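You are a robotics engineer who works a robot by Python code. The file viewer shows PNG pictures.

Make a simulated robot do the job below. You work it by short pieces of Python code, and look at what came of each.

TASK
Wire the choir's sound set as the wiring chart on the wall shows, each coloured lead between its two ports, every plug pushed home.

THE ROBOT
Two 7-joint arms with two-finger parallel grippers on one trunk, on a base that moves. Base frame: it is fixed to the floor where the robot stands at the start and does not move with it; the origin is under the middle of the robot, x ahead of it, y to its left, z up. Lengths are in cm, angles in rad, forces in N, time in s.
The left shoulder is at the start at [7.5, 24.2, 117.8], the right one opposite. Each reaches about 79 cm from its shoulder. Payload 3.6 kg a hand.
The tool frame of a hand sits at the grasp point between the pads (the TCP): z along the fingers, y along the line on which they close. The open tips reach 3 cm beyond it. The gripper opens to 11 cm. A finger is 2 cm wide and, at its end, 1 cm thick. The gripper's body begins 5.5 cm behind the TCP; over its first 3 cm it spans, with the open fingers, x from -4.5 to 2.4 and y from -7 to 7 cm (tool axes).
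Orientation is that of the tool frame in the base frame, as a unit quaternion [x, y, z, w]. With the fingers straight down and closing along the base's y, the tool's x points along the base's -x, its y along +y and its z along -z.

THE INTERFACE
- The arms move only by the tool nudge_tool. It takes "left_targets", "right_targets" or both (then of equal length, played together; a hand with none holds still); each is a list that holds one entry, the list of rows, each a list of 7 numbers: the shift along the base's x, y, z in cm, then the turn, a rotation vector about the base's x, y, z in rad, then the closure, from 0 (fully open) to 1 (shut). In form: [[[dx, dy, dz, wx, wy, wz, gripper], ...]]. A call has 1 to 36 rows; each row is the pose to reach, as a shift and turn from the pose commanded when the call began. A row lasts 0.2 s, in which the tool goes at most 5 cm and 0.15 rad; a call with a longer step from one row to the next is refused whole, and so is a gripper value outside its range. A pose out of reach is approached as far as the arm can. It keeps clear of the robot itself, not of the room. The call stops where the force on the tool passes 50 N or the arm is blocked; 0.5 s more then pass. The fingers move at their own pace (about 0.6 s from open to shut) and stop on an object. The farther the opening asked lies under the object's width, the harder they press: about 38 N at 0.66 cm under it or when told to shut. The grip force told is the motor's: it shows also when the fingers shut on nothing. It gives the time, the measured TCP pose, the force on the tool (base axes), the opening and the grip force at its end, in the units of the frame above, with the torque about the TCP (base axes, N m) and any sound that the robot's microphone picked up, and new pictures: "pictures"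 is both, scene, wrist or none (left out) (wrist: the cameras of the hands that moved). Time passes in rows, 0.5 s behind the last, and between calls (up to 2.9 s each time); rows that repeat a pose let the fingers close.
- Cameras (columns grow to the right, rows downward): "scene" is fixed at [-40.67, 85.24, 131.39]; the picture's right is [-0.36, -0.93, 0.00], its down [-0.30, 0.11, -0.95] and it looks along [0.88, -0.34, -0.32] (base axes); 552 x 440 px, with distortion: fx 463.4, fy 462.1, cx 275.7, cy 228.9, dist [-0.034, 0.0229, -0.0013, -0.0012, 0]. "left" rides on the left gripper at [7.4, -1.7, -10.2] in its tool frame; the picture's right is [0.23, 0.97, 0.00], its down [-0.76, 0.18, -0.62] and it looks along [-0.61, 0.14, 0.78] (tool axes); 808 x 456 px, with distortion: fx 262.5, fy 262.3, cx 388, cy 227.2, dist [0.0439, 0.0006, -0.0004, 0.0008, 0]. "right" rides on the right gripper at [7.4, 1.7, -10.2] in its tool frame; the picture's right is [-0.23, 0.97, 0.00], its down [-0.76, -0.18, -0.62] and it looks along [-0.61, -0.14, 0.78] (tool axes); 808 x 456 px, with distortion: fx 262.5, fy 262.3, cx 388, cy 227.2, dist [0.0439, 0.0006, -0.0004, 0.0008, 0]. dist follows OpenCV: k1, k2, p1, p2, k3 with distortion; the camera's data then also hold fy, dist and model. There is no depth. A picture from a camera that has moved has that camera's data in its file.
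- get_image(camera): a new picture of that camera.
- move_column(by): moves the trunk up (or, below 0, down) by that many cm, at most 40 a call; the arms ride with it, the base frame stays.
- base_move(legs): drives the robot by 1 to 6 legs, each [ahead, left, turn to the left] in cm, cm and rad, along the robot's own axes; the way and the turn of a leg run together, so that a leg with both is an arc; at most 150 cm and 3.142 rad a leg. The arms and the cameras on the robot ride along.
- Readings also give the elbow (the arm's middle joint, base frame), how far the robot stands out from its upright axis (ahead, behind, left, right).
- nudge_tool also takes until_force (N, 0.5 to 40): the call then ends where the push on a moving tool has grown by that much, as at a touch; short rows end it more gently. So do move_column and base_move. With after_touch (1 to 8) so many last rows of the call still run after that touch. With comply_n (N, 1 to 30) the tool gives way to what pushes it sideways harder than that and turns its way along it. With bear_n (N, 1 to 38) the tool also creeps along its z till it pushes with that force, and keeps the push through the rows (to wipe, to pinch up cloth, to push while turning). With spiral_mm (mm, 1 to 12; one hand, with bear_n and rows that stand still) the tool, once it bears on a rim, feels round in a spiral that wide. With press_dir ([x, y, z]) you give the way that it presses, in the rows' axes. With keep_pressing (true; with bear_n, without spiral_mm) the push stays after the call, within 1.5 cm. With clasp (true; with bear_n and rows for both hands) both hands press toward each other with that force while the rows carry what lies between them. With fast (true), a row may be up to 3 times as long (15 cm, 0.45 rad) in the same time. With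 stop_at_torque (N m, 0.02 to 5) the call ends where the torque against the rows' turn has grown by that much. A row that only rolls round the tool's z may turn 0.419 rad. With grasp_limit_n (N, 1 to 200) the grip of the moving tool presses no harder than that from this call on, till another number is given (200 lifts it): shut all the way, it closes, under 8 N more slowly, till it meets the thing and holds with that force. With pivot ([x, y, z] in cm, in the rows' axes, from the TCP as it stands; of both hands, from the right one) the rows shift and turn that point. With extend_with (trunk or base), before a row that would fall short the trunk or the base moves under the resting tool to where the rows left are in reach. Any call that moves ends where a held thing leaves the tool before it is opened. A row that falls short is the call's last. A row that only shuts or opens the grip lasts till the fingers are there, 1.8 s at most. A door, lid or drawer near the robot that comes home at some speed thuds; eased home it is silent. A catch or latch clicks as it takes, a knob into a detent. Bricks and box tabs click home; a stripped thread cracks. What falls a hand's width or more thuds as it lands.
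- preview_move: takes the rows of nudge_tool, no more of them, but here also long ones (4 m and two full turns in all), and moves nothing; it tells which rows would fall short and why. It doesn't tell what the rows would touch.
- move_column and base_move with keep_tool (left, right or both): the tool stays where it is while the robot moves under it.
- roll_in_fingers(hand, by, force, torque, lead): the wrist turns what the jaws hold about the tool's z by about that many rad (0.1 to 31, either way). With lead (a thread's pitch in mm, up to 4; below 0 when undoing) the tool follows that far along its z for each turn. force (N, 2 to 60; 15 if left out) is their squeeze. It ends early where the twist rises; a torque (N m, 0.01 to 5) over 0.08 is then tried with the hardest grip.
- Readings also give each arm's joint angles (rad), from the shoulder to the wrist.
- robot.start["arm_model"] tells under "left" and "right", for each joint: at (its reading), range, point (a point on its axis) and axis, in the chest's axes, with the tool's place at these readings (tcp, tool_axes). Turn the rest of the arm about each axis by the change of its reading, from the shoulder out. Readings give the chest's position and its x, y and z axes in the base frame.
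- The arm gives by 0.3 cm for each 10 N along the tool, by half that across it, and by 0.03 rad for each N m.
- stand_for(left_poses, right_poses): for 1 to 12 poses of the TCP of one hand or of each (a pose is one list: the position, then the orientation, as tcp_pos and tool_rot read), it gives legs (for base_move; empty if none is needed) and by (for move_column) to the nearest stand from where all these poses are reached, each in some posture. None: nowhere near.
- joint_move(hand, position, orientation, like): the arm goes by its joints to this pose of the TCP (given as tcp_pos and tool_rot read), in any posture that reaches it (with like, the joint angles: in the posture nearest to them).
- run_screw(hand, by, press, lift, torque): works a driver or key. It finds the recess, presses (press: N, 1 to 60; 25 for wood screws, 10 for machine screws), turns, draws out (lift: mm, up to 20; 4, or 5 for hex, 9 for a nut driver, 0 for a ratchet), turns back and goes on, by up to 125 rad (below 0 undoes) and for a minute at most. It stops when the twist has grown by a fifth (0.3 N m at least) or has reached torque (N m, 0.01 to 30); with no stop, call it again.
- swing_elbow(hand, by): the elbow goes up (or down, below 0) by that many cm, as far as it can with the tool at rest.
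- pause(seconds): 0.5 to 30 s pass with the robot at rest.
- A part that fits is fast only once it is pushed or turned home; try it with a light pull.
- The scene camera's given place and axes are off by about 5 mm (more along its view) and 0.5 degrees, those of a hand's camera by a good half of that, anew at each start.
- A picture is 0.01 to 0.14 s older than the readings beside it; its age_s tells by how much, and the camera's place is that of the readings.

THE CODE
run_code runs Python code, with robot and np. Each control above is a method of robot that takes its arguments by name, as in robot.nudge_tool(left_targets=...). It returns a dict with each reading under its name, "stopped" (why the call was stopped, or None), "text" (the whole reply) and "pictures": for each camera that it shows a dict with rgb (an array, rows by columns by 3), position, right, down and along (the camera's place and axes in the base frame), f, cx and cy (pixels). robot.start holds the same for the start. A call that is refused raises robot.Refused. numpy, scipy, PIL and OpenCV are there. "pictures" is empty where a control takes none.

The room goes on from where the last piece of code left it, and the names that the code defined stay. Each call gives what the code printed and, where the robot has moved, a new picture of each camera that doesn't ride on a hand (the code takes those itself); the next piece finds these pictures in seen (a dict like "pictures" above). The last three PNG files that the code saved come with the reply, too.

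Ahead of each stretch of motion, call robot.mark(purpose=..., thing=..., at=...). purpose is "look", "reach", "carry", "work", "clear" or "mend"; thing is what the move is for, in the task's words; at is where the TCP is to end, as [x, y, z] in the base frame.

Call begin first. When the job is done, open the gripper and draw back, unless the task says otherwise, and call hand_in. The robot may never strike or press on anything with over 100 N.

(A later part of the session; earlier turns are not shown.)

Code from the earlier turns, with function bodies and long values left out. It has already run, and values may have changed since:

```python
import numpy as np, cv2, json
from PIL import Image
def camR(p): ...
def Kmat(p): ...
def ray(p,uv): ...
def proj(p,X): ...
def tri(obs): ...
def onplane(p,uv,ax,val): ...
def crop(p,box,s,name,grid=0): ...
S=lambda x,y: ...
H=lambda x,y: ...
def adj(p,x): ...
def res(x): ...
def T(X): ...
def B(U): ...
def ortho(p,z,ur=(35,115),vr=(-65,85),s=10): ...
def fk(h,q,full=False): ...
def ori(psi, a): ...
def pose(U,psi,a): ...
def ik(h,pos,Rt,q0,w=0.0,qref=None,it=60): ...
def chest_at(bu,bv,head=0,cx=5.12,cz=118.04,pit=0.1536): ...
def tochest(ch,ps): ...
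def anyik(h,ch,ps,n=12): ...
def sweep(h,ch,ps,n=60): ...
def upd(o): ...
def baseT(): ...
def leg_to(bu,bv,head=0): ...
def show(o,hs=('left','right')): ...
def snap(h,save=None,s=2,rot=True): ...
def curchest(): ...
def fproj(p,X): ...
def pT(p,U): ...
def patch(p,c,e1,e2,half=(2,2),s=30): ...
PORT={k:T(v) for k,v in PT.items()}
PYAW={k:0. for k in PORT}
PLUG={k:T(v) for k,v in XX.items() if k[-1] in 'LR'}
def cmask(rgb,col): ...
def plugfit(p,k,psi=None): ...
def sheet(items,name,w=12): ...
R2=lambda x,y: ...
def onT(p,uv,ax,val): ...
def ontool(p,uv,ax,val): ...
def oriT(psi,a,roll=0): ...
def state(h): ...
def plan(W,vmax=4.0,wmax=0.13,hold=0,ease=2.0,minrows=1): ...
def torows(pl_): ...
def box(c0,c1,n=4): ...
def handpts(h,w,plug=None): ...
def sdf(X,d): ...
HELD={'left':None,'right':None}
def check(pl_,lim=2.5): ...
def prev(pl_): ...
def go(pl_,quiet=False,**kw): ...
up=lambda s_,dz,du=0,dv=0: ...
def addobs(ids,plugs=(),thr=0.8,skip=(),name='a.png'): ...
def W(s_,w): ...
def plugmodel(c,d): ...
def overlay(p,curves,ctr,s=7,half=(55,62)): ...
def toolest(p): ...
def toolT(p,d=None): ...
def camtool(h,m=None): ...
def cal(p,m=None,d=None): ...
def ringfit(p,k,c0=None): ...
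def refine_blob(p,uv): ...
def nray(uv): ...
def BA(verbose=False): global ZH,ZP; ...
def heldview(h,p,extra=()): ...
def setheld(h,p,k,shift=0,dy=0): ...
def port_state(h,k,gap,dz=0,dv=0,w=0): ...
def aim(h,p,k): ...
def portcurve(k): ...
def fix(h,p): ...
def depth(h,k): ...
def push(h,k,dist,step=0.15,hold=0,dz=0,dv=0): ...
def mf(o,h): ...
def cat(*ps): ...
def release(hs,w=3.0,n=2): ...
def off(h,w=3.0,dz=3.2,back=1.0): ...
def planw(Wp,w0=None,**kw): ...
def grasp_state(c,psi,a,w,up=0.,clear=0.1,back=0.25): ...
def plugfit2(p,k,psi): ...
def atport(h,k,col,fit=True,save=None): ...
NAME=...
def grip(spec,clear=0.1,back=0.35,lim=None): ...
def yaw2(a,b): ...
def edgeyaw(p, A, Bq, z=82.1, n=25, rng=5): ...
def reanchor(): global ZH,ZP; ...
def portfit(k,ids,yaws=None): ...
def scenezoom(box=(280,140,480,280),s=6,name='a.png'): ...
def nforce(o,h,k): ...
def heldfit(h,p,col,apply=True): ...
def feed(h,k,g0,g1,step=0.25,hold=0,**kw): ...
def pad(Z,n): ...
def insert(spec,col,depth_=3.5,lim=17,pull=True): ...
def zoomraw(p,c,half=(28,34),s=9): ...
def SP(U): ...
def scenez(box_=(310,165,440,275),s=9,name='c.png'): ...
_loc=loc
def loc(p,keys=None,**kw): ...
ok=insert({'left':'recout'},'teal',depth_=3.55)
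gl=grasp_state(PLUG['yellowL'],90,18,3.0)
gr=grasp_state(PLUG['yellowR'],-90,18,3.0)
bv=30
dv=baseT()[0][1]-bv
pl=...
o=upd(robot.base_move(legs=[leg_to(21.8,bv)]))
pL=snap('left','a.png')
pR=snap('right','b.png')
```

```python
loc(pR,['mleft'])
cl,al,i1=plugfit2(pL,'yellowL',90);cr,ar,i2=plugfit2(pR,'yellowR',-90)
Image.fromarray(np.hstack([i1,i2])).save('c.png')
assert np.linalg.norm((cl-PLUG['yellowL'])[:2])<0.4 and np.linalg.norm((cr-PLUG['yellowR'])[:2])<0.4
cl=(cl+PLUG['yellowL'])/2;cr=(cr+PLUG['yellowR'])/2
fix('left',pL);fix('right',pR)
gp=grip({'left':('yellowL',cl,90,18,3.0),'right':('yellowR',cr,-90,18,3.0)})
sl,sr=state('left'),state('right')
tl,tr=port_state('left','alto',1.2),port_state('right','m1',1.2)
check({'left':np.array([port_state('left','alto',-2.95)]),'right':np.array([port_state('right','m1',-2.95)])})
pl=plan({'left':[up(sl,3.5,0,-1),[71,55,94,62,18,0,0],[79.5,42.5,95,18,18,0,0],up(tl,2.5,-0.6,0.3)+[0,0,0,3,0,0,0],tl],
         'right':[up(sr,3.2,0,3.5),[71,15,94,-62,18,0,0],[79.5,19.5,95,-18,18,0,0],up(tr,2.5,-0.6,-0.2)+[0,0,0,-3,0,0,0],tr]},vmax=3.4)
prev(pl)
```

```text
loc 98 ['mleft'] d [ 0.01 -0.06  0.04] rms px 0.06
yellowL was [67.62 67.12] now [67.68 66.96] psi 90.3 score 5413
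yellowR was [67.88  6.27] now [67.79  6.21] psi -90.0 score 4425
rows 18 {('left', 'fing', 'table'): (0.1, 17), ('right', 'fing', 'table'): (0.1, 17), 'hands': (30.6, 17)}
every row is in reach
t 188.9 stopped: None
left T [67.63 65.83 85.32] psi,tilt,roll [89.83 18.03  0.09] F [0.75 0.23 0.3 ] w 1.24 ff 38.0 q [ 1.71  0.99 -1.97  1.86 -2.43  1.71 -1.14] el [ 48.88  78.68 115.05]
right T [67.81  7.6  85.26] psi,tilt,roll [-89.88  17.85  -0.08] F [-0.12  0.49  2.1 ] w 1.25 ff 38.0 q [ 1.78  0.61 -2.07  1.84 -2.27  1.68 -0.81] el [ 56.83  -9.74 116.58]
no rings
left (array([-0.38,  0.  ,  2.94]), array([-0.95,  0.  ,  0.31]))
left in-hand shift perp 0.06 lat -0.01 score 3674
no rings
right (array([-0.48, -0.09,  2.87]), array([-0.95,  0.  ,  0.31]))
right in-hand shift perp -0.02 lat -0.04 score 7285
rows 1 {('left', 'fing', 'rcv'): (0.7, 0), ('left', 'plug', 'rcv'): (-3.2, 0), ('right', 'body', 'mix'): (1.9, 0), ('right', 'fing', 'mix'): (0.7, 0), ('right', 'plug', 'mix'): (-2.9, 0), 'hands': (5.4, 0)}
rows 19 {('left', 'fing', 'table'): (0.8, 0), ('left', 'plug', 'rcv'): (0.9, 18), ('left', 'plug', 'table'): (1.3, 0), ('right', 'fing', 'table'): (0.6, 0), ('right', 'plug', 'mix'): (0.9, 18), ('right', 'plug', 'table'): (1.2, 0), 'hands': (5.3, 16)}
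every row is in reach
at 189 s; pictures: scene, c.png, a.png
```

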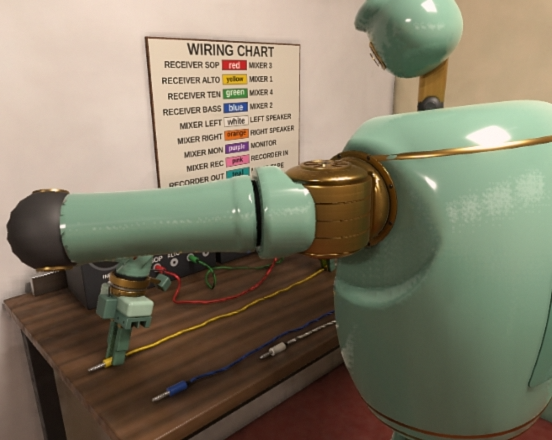

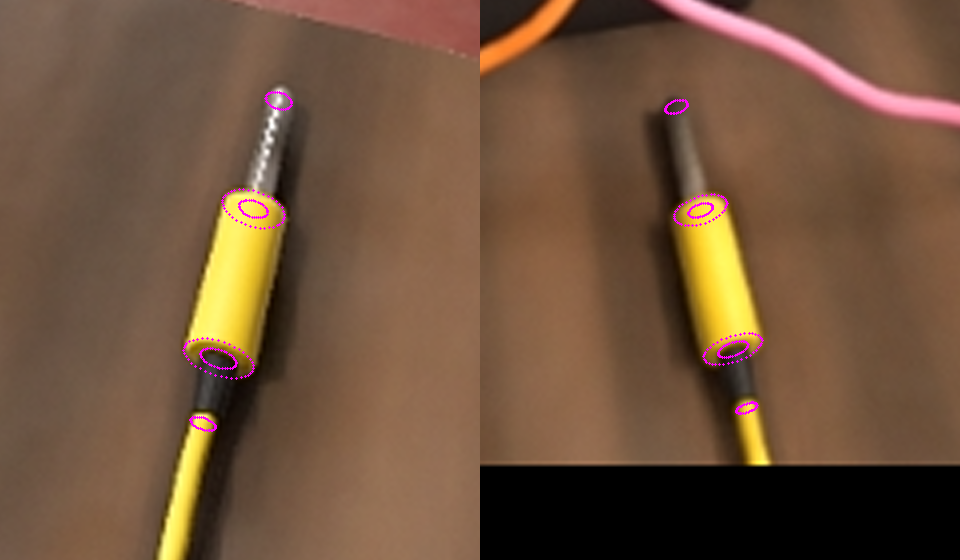

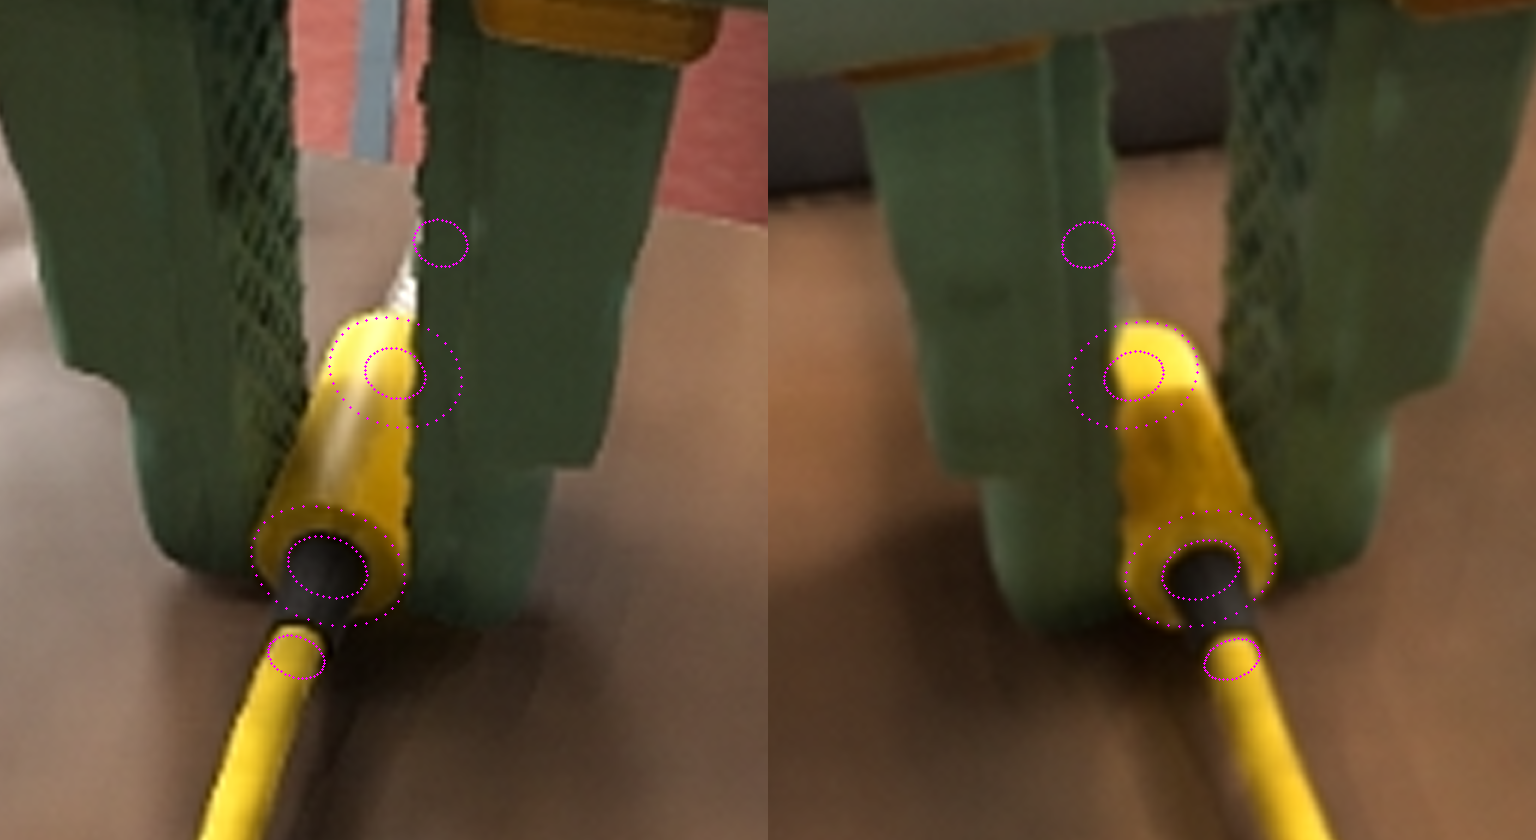

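```python
robot.mark(purpose='carry',thing='yellow lead to RECEIVER ALTO and MIXER 1',at=list(map(float,B(tl[:3]))))
go(pl)
pL=atport('left','alto','yellow',save='a.png');pR=atport('right','m1','yellow',save='b.png')
Image.fromarray(np.hstack([heldview('left',pL,portcurve('alto')),heldview('right',pR,portcurve('m1'))])).save('c.png')
```

```text
t 193.2 stopped: None
left T [83.89 39.28 89.62] psi,tilt,roll [ 0.32 18.1  -0.57] F [-0.11  0.26  0.4 ] w 1.24 ff 38.0 q [ 1.74  0.3  -1.87  1.3  -2.15  1.31 -2.41] el [ 60.04  60.69 115.88]
right T [83.75 21.45 89.54] psi,tilt,roll [-0.55 18.    0.29] F [-0.52 -0.21  1.2 ] w 1.25 ff 37.5 q [ 1.81  0.26 -2.01  1.31 -2.02  1.22 -2.34] el [ 60.52   0.54 117.65]
loc 101 ['spkL', 'ten', 'bass', 'm1'] d [ 0.06 -0.09 -0.04] rms px 0.13
left in-hand shift perp 0.02 lat 0.02 score 7813
left alto gap 1.09  left 0.05  up 0.02 yaw 0.33 pitch 0.11
loc 102 ['alto', 'bass', 'mleft'] d [-0.14 -0.05 -0.07] rms px 0.09
right in-hand shift perp -0.07 lat -0.03 score 7514
right m1 gap 1.31  left 0.24  up 0.16 yaw -0.18 pitch 0.14
at 193 s; pictures: scene, a.png, b.png, c.png
```

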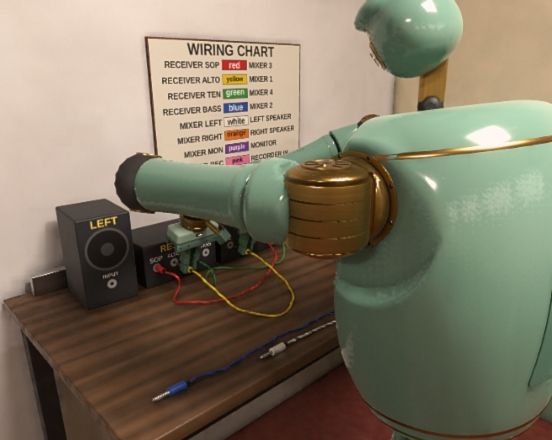

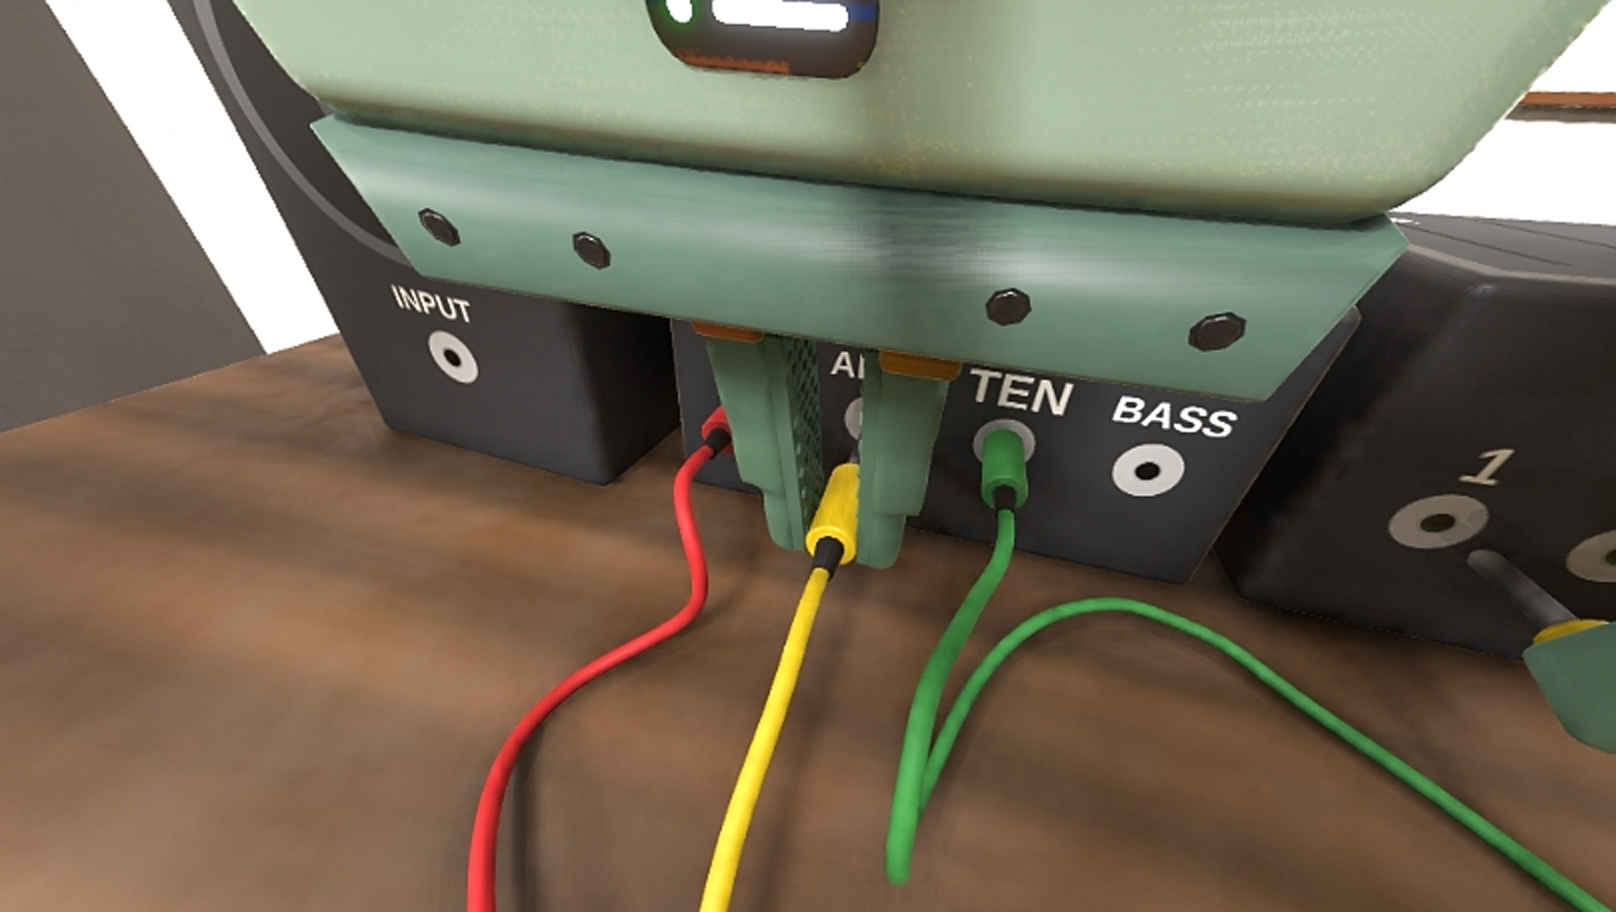

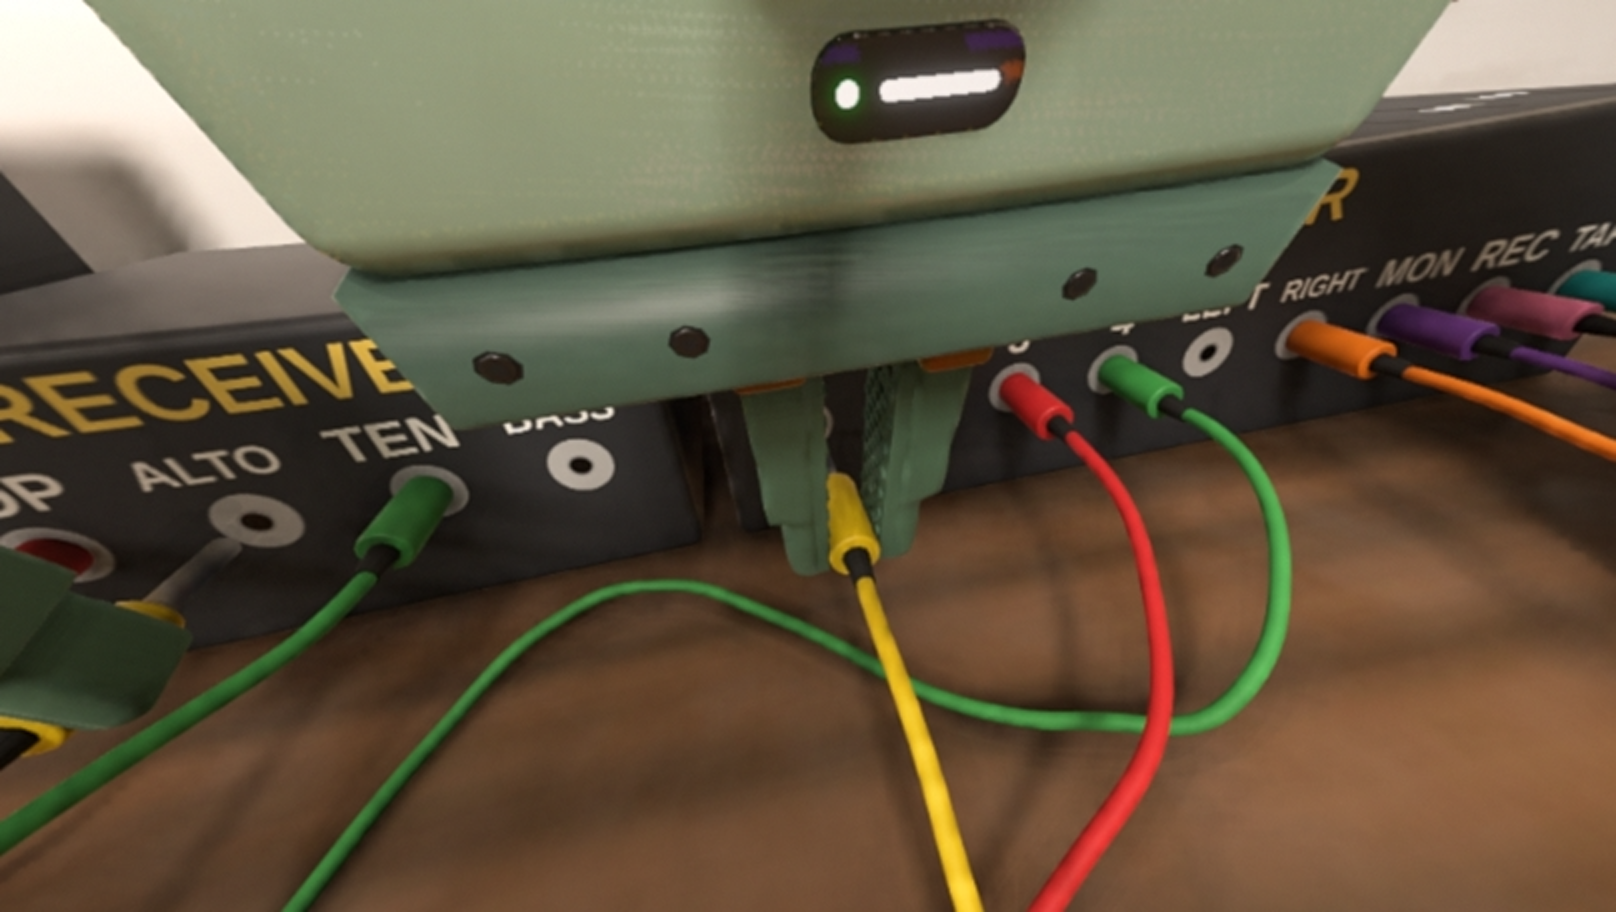

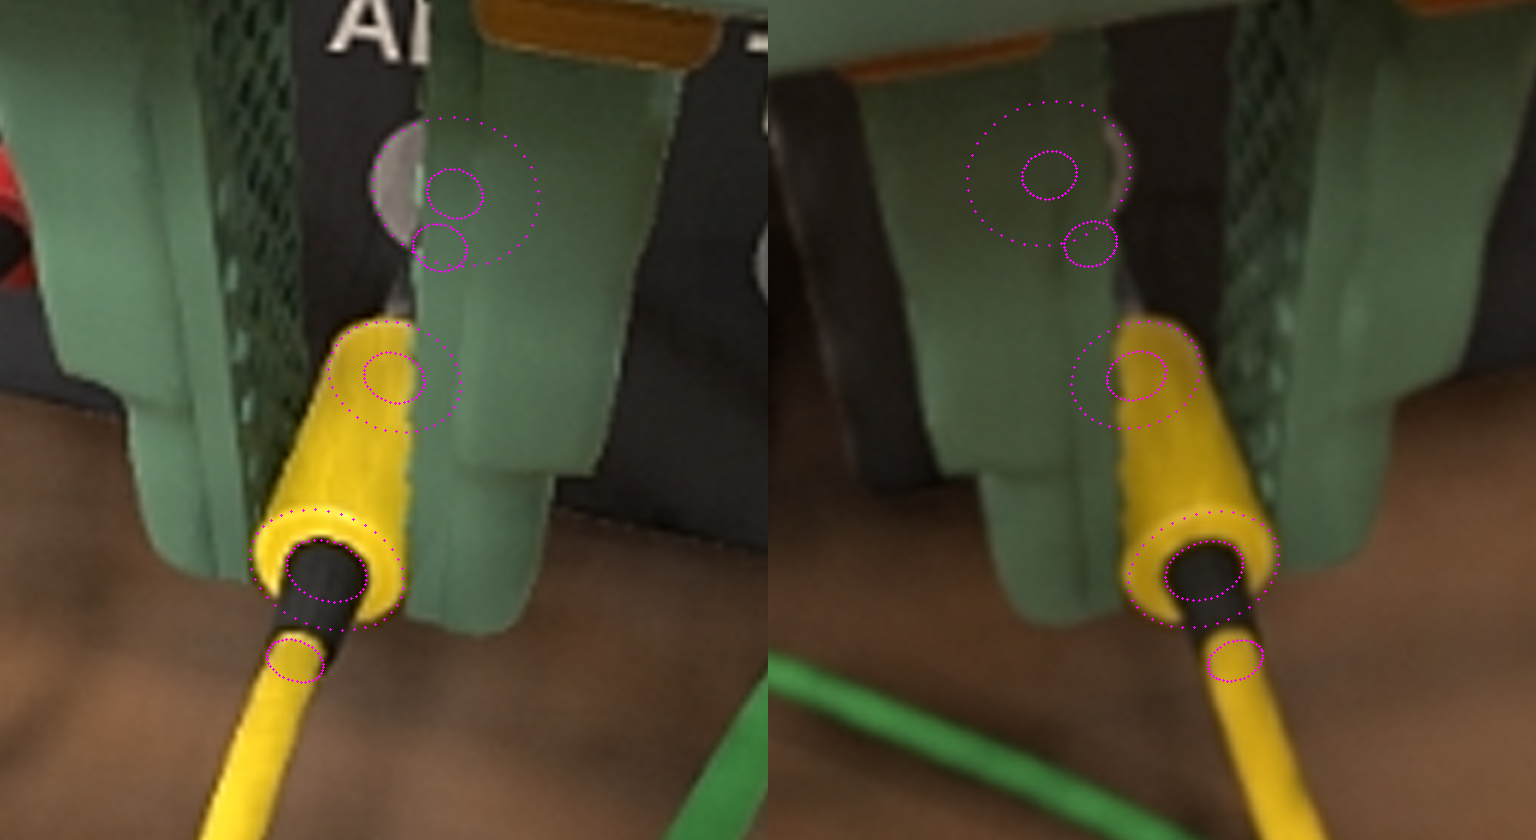

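```python
def raise_held(h,dz):
    c,d=HELD[h];HELD[h]=(c+dz*np.array([-d[2],0,d[0]]),d)
raise_held('right',0.08);aim('right',pR,'m1')
print(insert({'left':'alto','right':'m1'},'yellow',depth_=3.55,lim=18))
```

```text
right m1 gap 1.31  left 0.24  up 0.08 yaw -0.18 pitch 0.14
t 197.7 stopped: None
left T [88.05 39.31 89.52] psi,tilt,roll [-0.2  17.19  0.29] F [-10.87   3.32  -2.  ] w 1.24 ff 37.8 q [ 1.7   0.18 -1.85  0.98 -2.04  1.31 -2.64] el [ 60.69  57.09 114.51]
right T [87.98 21.64 89.59] psi,tilt,roll [-0.46 16.92 -0.45] F [-13.35  -5.84  -1.3 ] w 1.25 ff 38.0 q [ 1.75  0.13 -1.98  0.95 -1.9   1.25 -2.6 ] el [ 61.1    4.79 115.94]
heard snap, snap
loc 103 ['spkL', 'ten', 'bass'] d [ 0.01 -0.1   0.08] rms px 0.11
left alto gap -2.99  left -0.00  up 0.13 yaw -0.02 pitch -0.79
loc 104 ['bass', 'm2', 'mleft'] d [-0.08 -0.03 -0.05] rms px 0.04
right m1 gap -3.00  left 0.03  up 0.07 yaw -0.33 pitch -1.01
push {'left': np.float64(11.08923534202291), 'right': np.float64(13.552244221822383)} depth {'left': np.float64(2.992545441765925), 'right': np.float64(2.99642296111032)}
pull {'left': array([-3.26,  0.65, -0.81]), 'right': array([-6.29, -2.  , -1.18])}
loc 105 ['spkL', 'ten', 'bass'] d [ 0.09 -0.09 -0.03] rms px 0.14
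left alto gap -3.00  left 0.00  up 0.11 yaw -0.13 pitch 0.13
left in-hand shift perp 0.02 lat 0.01 score 7639
loc 106 ['bass', 'm2', 'mleft'] d [-0.07  0.05 -0.15] rms px 0.14
right m1 gap -2.99  left 0.03  up 0.04 yaw -0.13 pitch 0.32
right in-hand shift perp -0.05 lat -0.00 score 7392
True
at 199 s; pictures: scene, a.png, b.png, c.png
```

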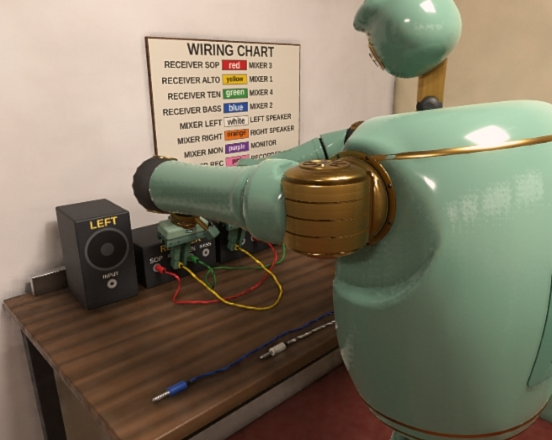

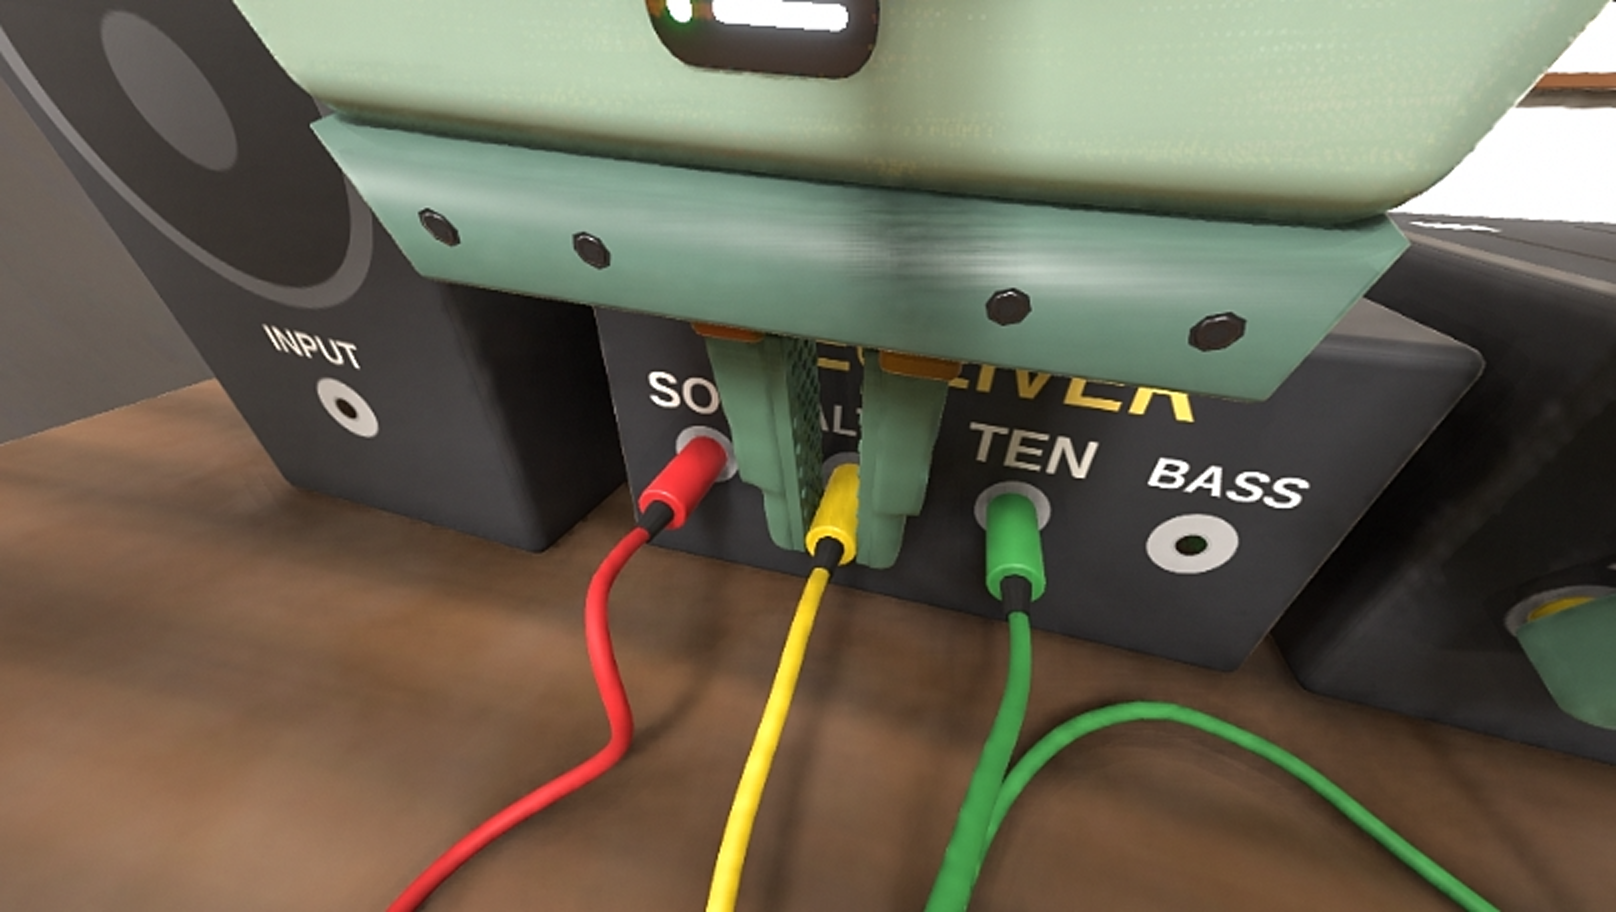

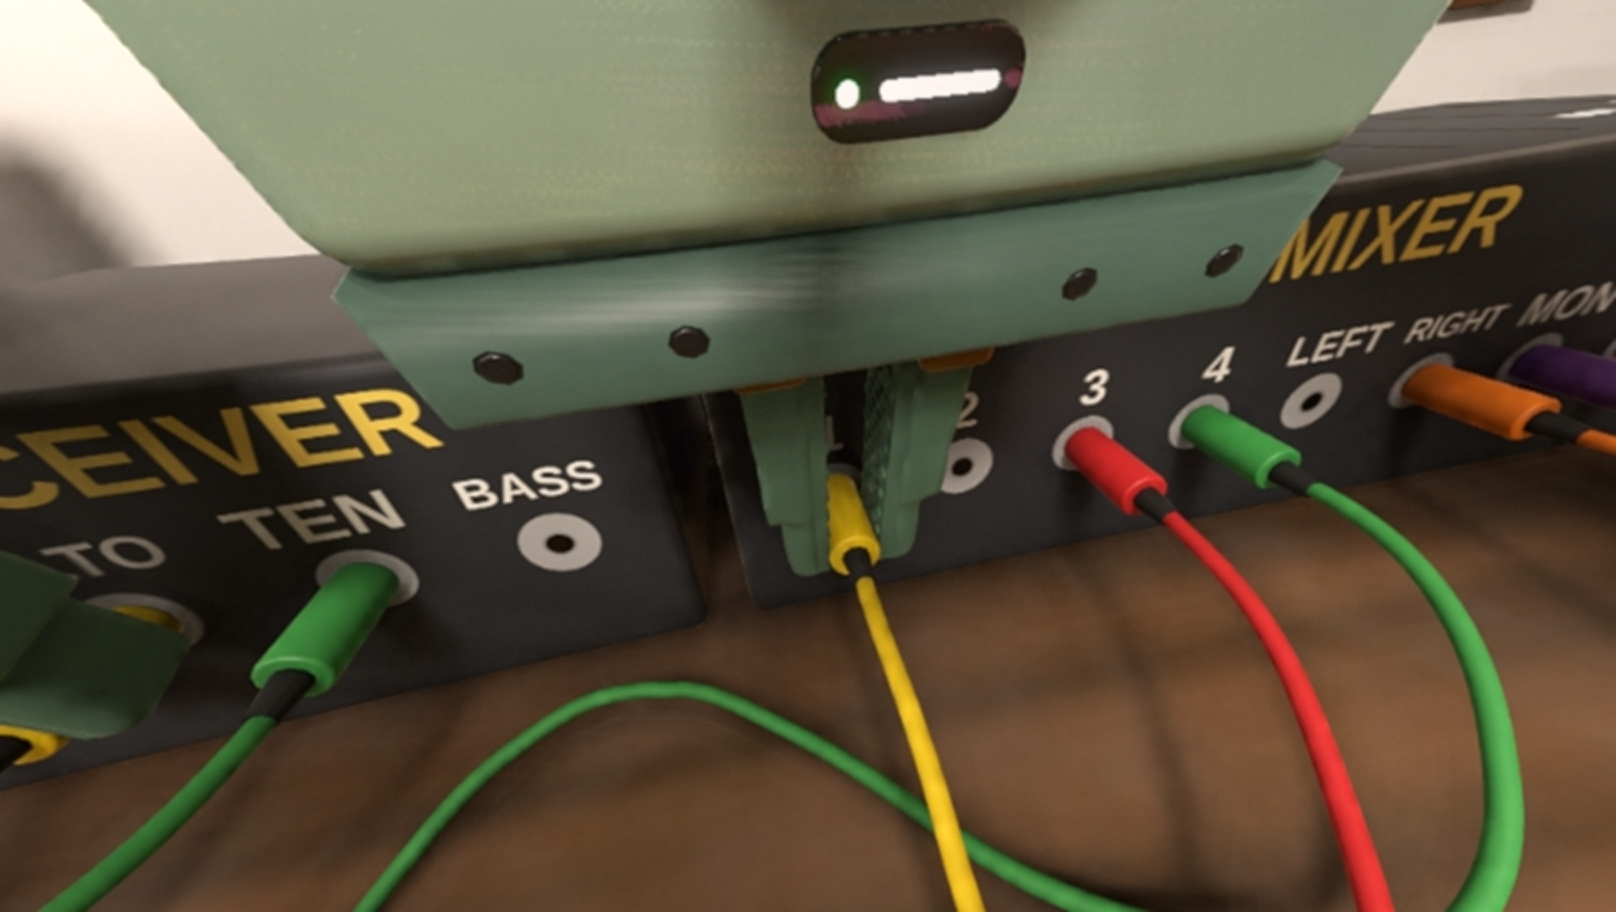

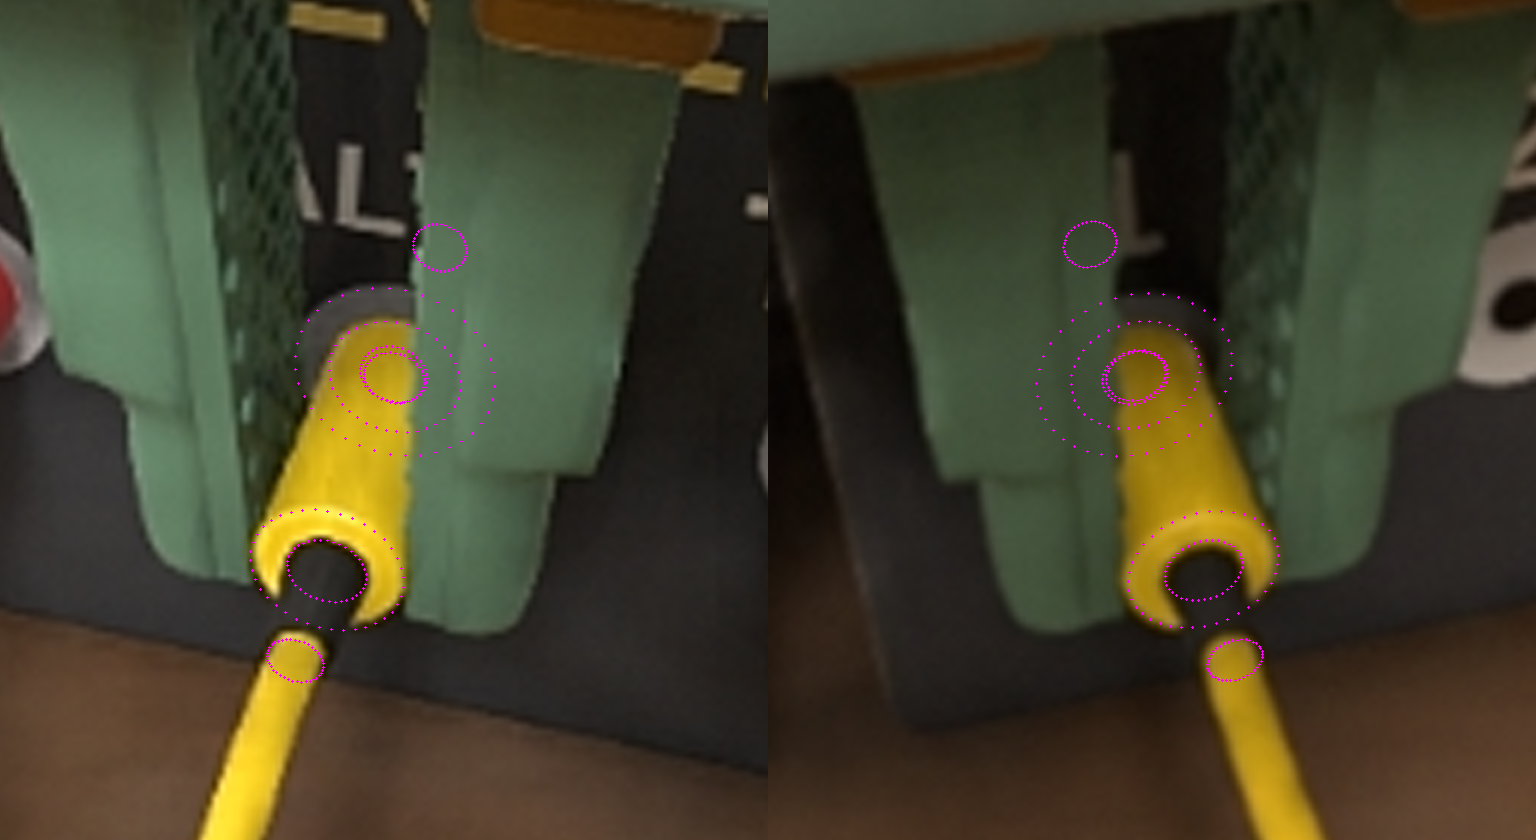

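```python
HELD['left']=HELD['right']=None
gl=grasp_state(PLUG['blueL'],90,18,3.0);gr=grasp_state(PLUG['blueR'],-90,18,2.6)
for du in [0,3,6]:
    pl=cat(release(['left','right']),planw({'left':[off('left',dz=4),[76,46,98,25,18,0,3],[62+du,58,95,70,18,0,3],up(gl,5,du),up(gl,0,du)],'right':[off('right',dz=4),[76,17,98,-25,18,0,3],[61+du,9,96,-70,18,0,3],up(gr,6,du),up(gr,0,du)]},{'left':3,'right':3}))
    print(du,len(pl['left']),robot.preview_move(**torows(pl))['text'])
```

```text
0 22 right hand would fall short: row 19 (row 19: joint 4 at its end (1 is at the shoulder); short by 2.3 cm and 0.052 rad; another posture of the arm reaches the last pose; with extend_with the robot looks for a place from which the rows are in reach)
3 22 every row is in reach
6 22 every row is in reach
at 199 s; pictures: scene
```

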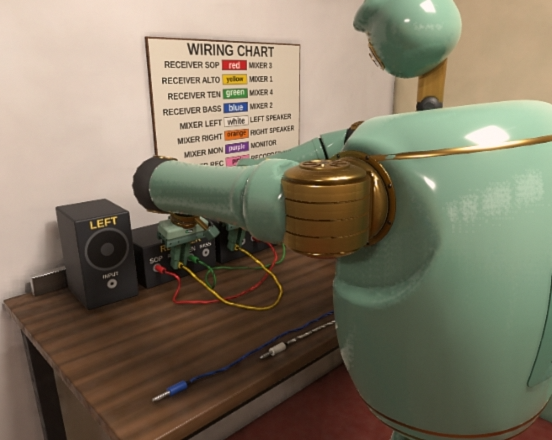

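```python
import inspect
print(state('left'),state('right'),baseT())
print(gl,gr)
print(PORT,PYAW,PLUG,HELD,NAME)
```

```text
[87.99 39.21 89.51 -0.38 18.08  0.3   0.  ] [87.88 21.61 89.44 -0.3  18.19 -0.29  0.  ] (array([21.86, 30.19]), np.float64(0.0010829552516215535))
[52.94 61.71 85.26 90.   18.    0.    3.  ] [ 52.14   3.27  85.26 -90.    18.     0.     2.6 ]
{'spkL': array([89.78, 56.11, 86.96]), 'sop': array([90.68, 44.02, 86.97]), 'alto': array([90.67, 39.21, 86.97]), 'ten': array([90.65, 34.41, 86.96]), 'bass': array([90.64, 29.6 , 86.96]), 'm1': array([90.6 , 21.49, 86.96]), 'm2': array([90.58, 17.19, 86.96]), 'm3': array([90.56, 12.89, 86.96]), 'm4': array([90.54,  8.59, 86.96]), 'mleft': array([90.53,  4.29, 86.97]), 'mright': array([90.51, -0.  , 86.97]), 'mmon': array([90.49, -4.3 , 86.97]), 'mrec': array([90.47, -8.6 , 86.97]), 'mtape': array([ 90.45, -12.9 ,  86.97]), 'recin': array([64.37, -4.85, 86.96]), 'recout': array([ 63.73, -10.77,  86.96]), 'spkR': array([ 84.86, -49.93,  86.96]), 'mon': array([ 79.59, -30.36,  86.96])} {'spkL': -4.7, 'sop': -0.15801292908087347, 'alto': -0.15801292908087347, 'ten': -0.15801292908087347, 'bass': -0.15801292908087347, 'm1': -0.260481110316399, 'm2': -0.260481110316399, 'm3': -0.260481110316399, 'm4': -0.260481110316399, 'mleft': -0.260481110316399, 'mright': -0.260481110316399, 'mmon': -0.260481110316399, 'mrec': -0.260481110316399, 'mtape': -0.260481110316399, 'recin': -6.2, 'recout': -6.2, 'spkR': -30, 'mon': -5.2} {'greenL': array([84.8 , 60.47, 82.8 ]), 'redL': array([75.72, 66.25, 82.8 ]), 'tealL': array([71.93, 66.81, 82.87]), 'yellowL': array([67.65, 67.04, 82.87]), 'orangeL': array([57.34, 57.1 , 82.8 ]), 'blueL': array([52.94, 62.89, 82.8 ]), 'whiteL': array([49.73, 43.01, 82.8 ]), 'pinkL': array([63.54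, 25.25, 82.87]), 'purpleL': array([55.02, 21.23, 82.87]), 'redR': array([75.56,  5.49, 82.79]), 'tealR': array([71.7 ,  6.13, 82.87]), 'yellowR': array([67.83,  6.24, 82.87]), 'blueR': array([52.14,  2.1 , 82.8 ]), 'pinkR': array([ 60.34, -35.21,  82.87]), 'orangeR': array([ 57.2 , -27.87,  82.8 ]), 'purpleR': array([ 54.75, -47.49,  82.87]), 'whiteR': array([ 49.65, -41.83,  82.8 ]), 'greenR': array([82.78, -0.33, 82.8 ])} {'left': None, 'right': None} {'sop': 'RECEIVER SOP', 'alto': 'RECEIVER ALTO', 'ten': 'RECEIVER TEN', 'bass': 'RECEIVER BASS', 'm1': 'MIXER 1', 'm2': 'MIXER 2', 'm3': 'MIXER 3', 'm4': 'MIXER 4', 'mleft': 'MIXER LEFT', 'mright': 'MIXER RIGHT', 'mmon': 'MIXER MON', 'mrec': 'MIXER REC', 'mtape': 'MIXER TAPE', 'recin': 'RECORDER IN', 'recout': 'RECORDER OUT', 'spkL': 'LEFT SPEAKER', 'spkR': 'RIGHT SPEAKER', 'mon': 'MONITOR'}
at 199 s; pictures: none, as the robot has not moved
```

```python
p=snap('scene','a.png',s=2)
snap('left','b.png');snap('right','c.png')
```

```text
at 199 s; pictures: a.png, b.png, c.png
```

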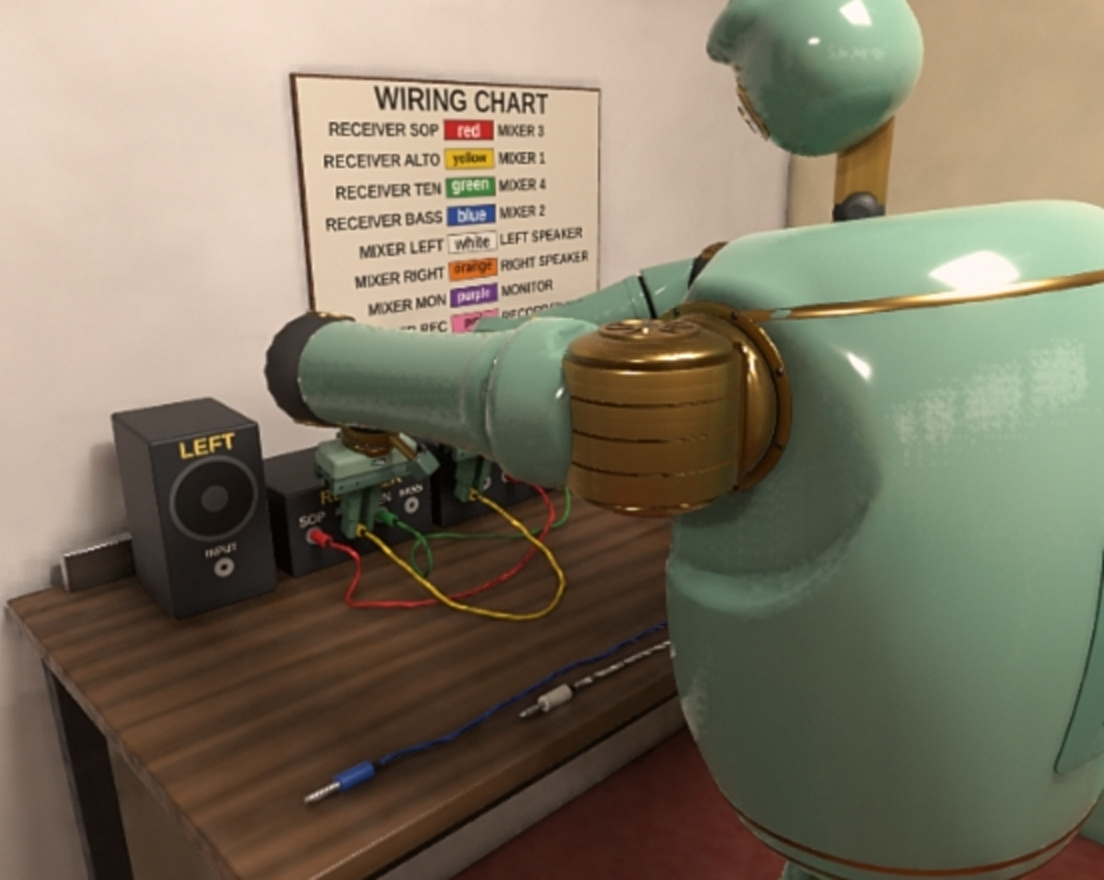

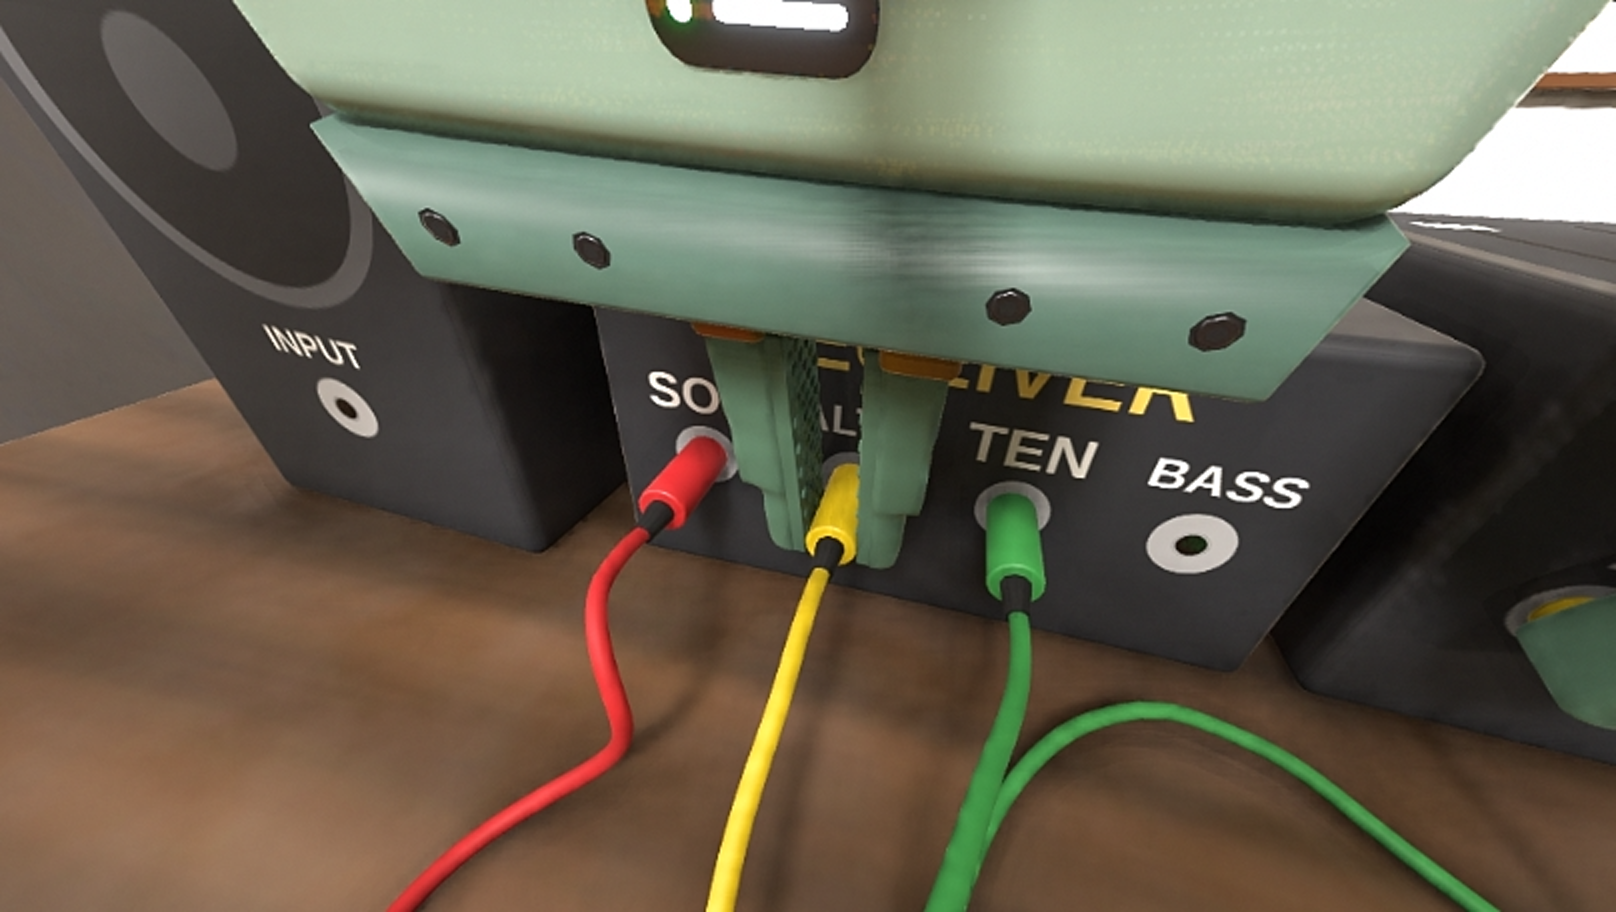

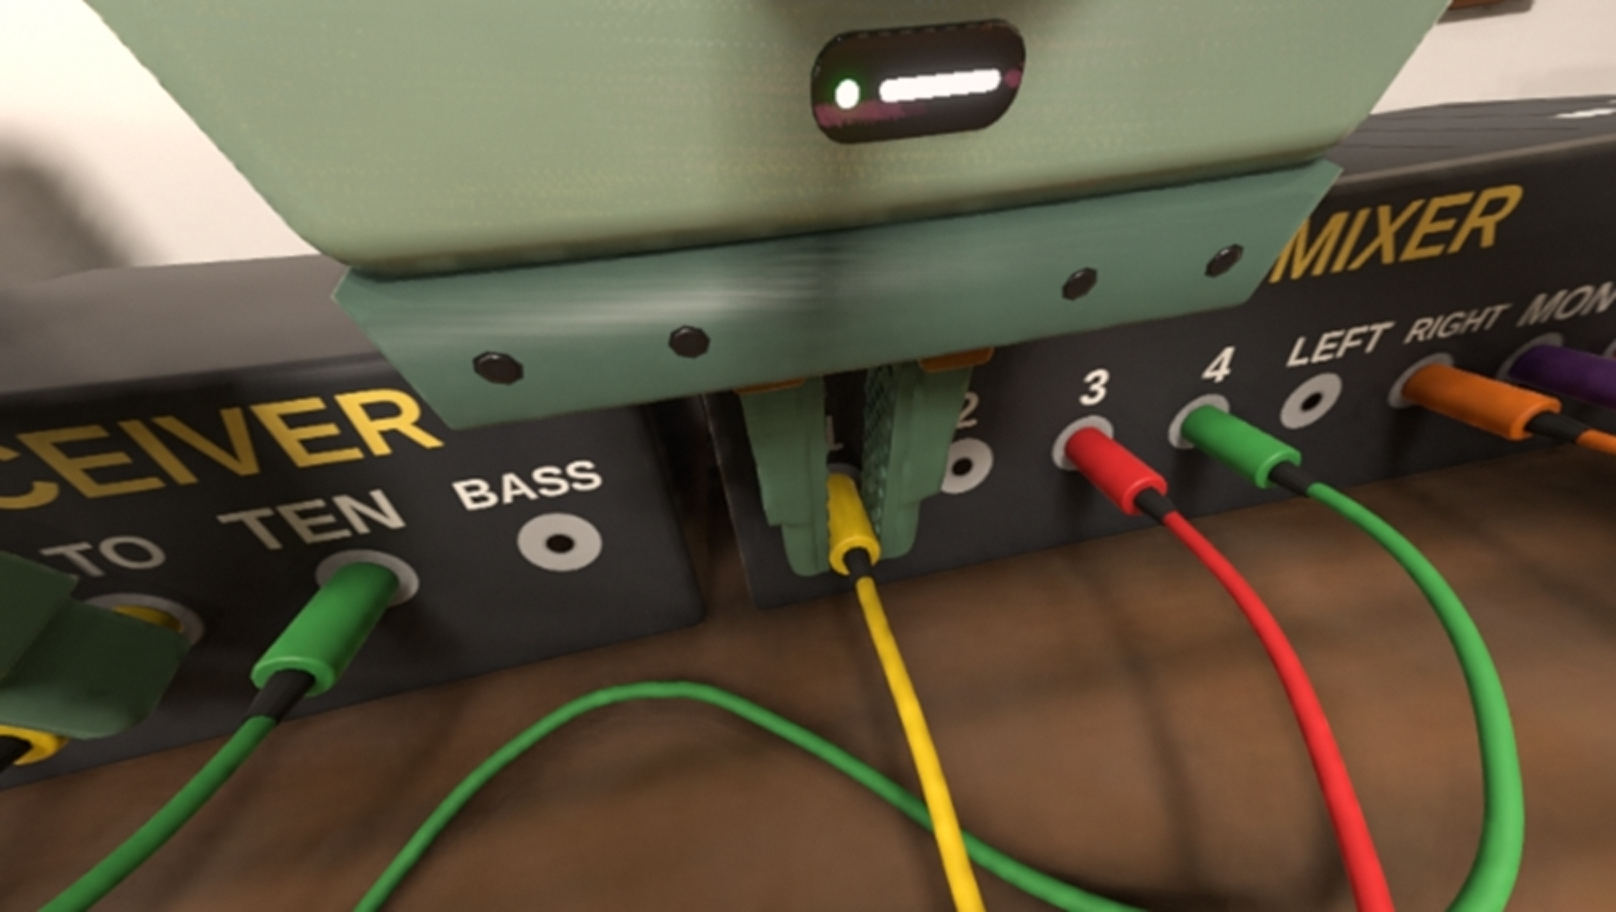

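```python
du=6
pl=cat(release(['left','right']),planw({'left':[off('left',dz=4),[76,46,98,25,18,0,3],[62+du,58,95,70,18,0,3],up(gl,5,du)],'right':[off('right',dz=4),[76,17,98,-25,18,0,3],[61+du,9,96,-70,18,0,3],up(gr,6,du)]},{'left':3,'right':3}))
t=prev(pl)
if 'every row' in t:
    robot.mark(purpose='reach',thing='blue lead plugs',at=list(map(float,B(up(gl,5)[:3]))))
    o=go(pl)
    if not o['stopped']:
        o=upd(robot.base_move(legs=[leg_to(21.86-du,30.19)]));show(o);print(baseT())
        PL=snap('left','a.png');PR=snap('right','b.png');print(state('left'),state('right'))
```

```text
rows 20 {('left', 'fing', 'rcv'): (0.6, 0), ('right', 'body', 'mix'): (1.8, 0), ('right', 'fing', 'mix'): (0.6, 0), 'hands': (5.3, 3)}
every row is in reach
t 203.9 stopped: None
left T [58.52 61.87 90.26] psi,tilt,roll [90.33 17.87 -0.37] F [ 0.12 -1.25  0.3 ] w 3.05 ff 0.0 q [ 1.89  1.08 -2.06  2.3  -2.47  1.89 -0.93] el [ 46.71  80.36 117.84]
right T [57.86  3.38 91.28] psi,tilt,roll [-89.56  17.68  -0.1 ] F [-0.13 -0.81  0.1 ] w 2.63 ff 0.0 q [ 2.02  0.88 -2.18  2.33 -2.3   1.78 -0.69] el [ 51.4  -16.4  121.25]
t 204.9 stopped: None
left T [52.91 61.86 90.21] psi,tilt,roll [89.99 17.87  0.1 ] F [ 0.54 -0.01  0.  ] w 3.05 ff 0.2 q [ 1.89  1.08 -2.06  2.29 -2.46  1.89 -0.94] el [ 40.31  80.66 117.67]
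right T [52.07  3.39 91.26] psi,tilt,roll [-89.55  17.59  -0.17] F [0.22 0.01 0.8 ] w 2.63 ff 0.1 q [ 2.02  0.87 -2.18  2.33 -2.3   1.78 -0.69] el [ 45.06 -16.2  121.13]
(array([15.92, 29.71]), np.float64(0.0020829552516215544))
[52.91 61.86 90.21 89.99 17.87  0.1   3.  ] [ 52.07   3.39  91.26 -89.55  17.59  -0.17   2.6 ]
at 205 s; pictures: scene, a.png, b.png
```

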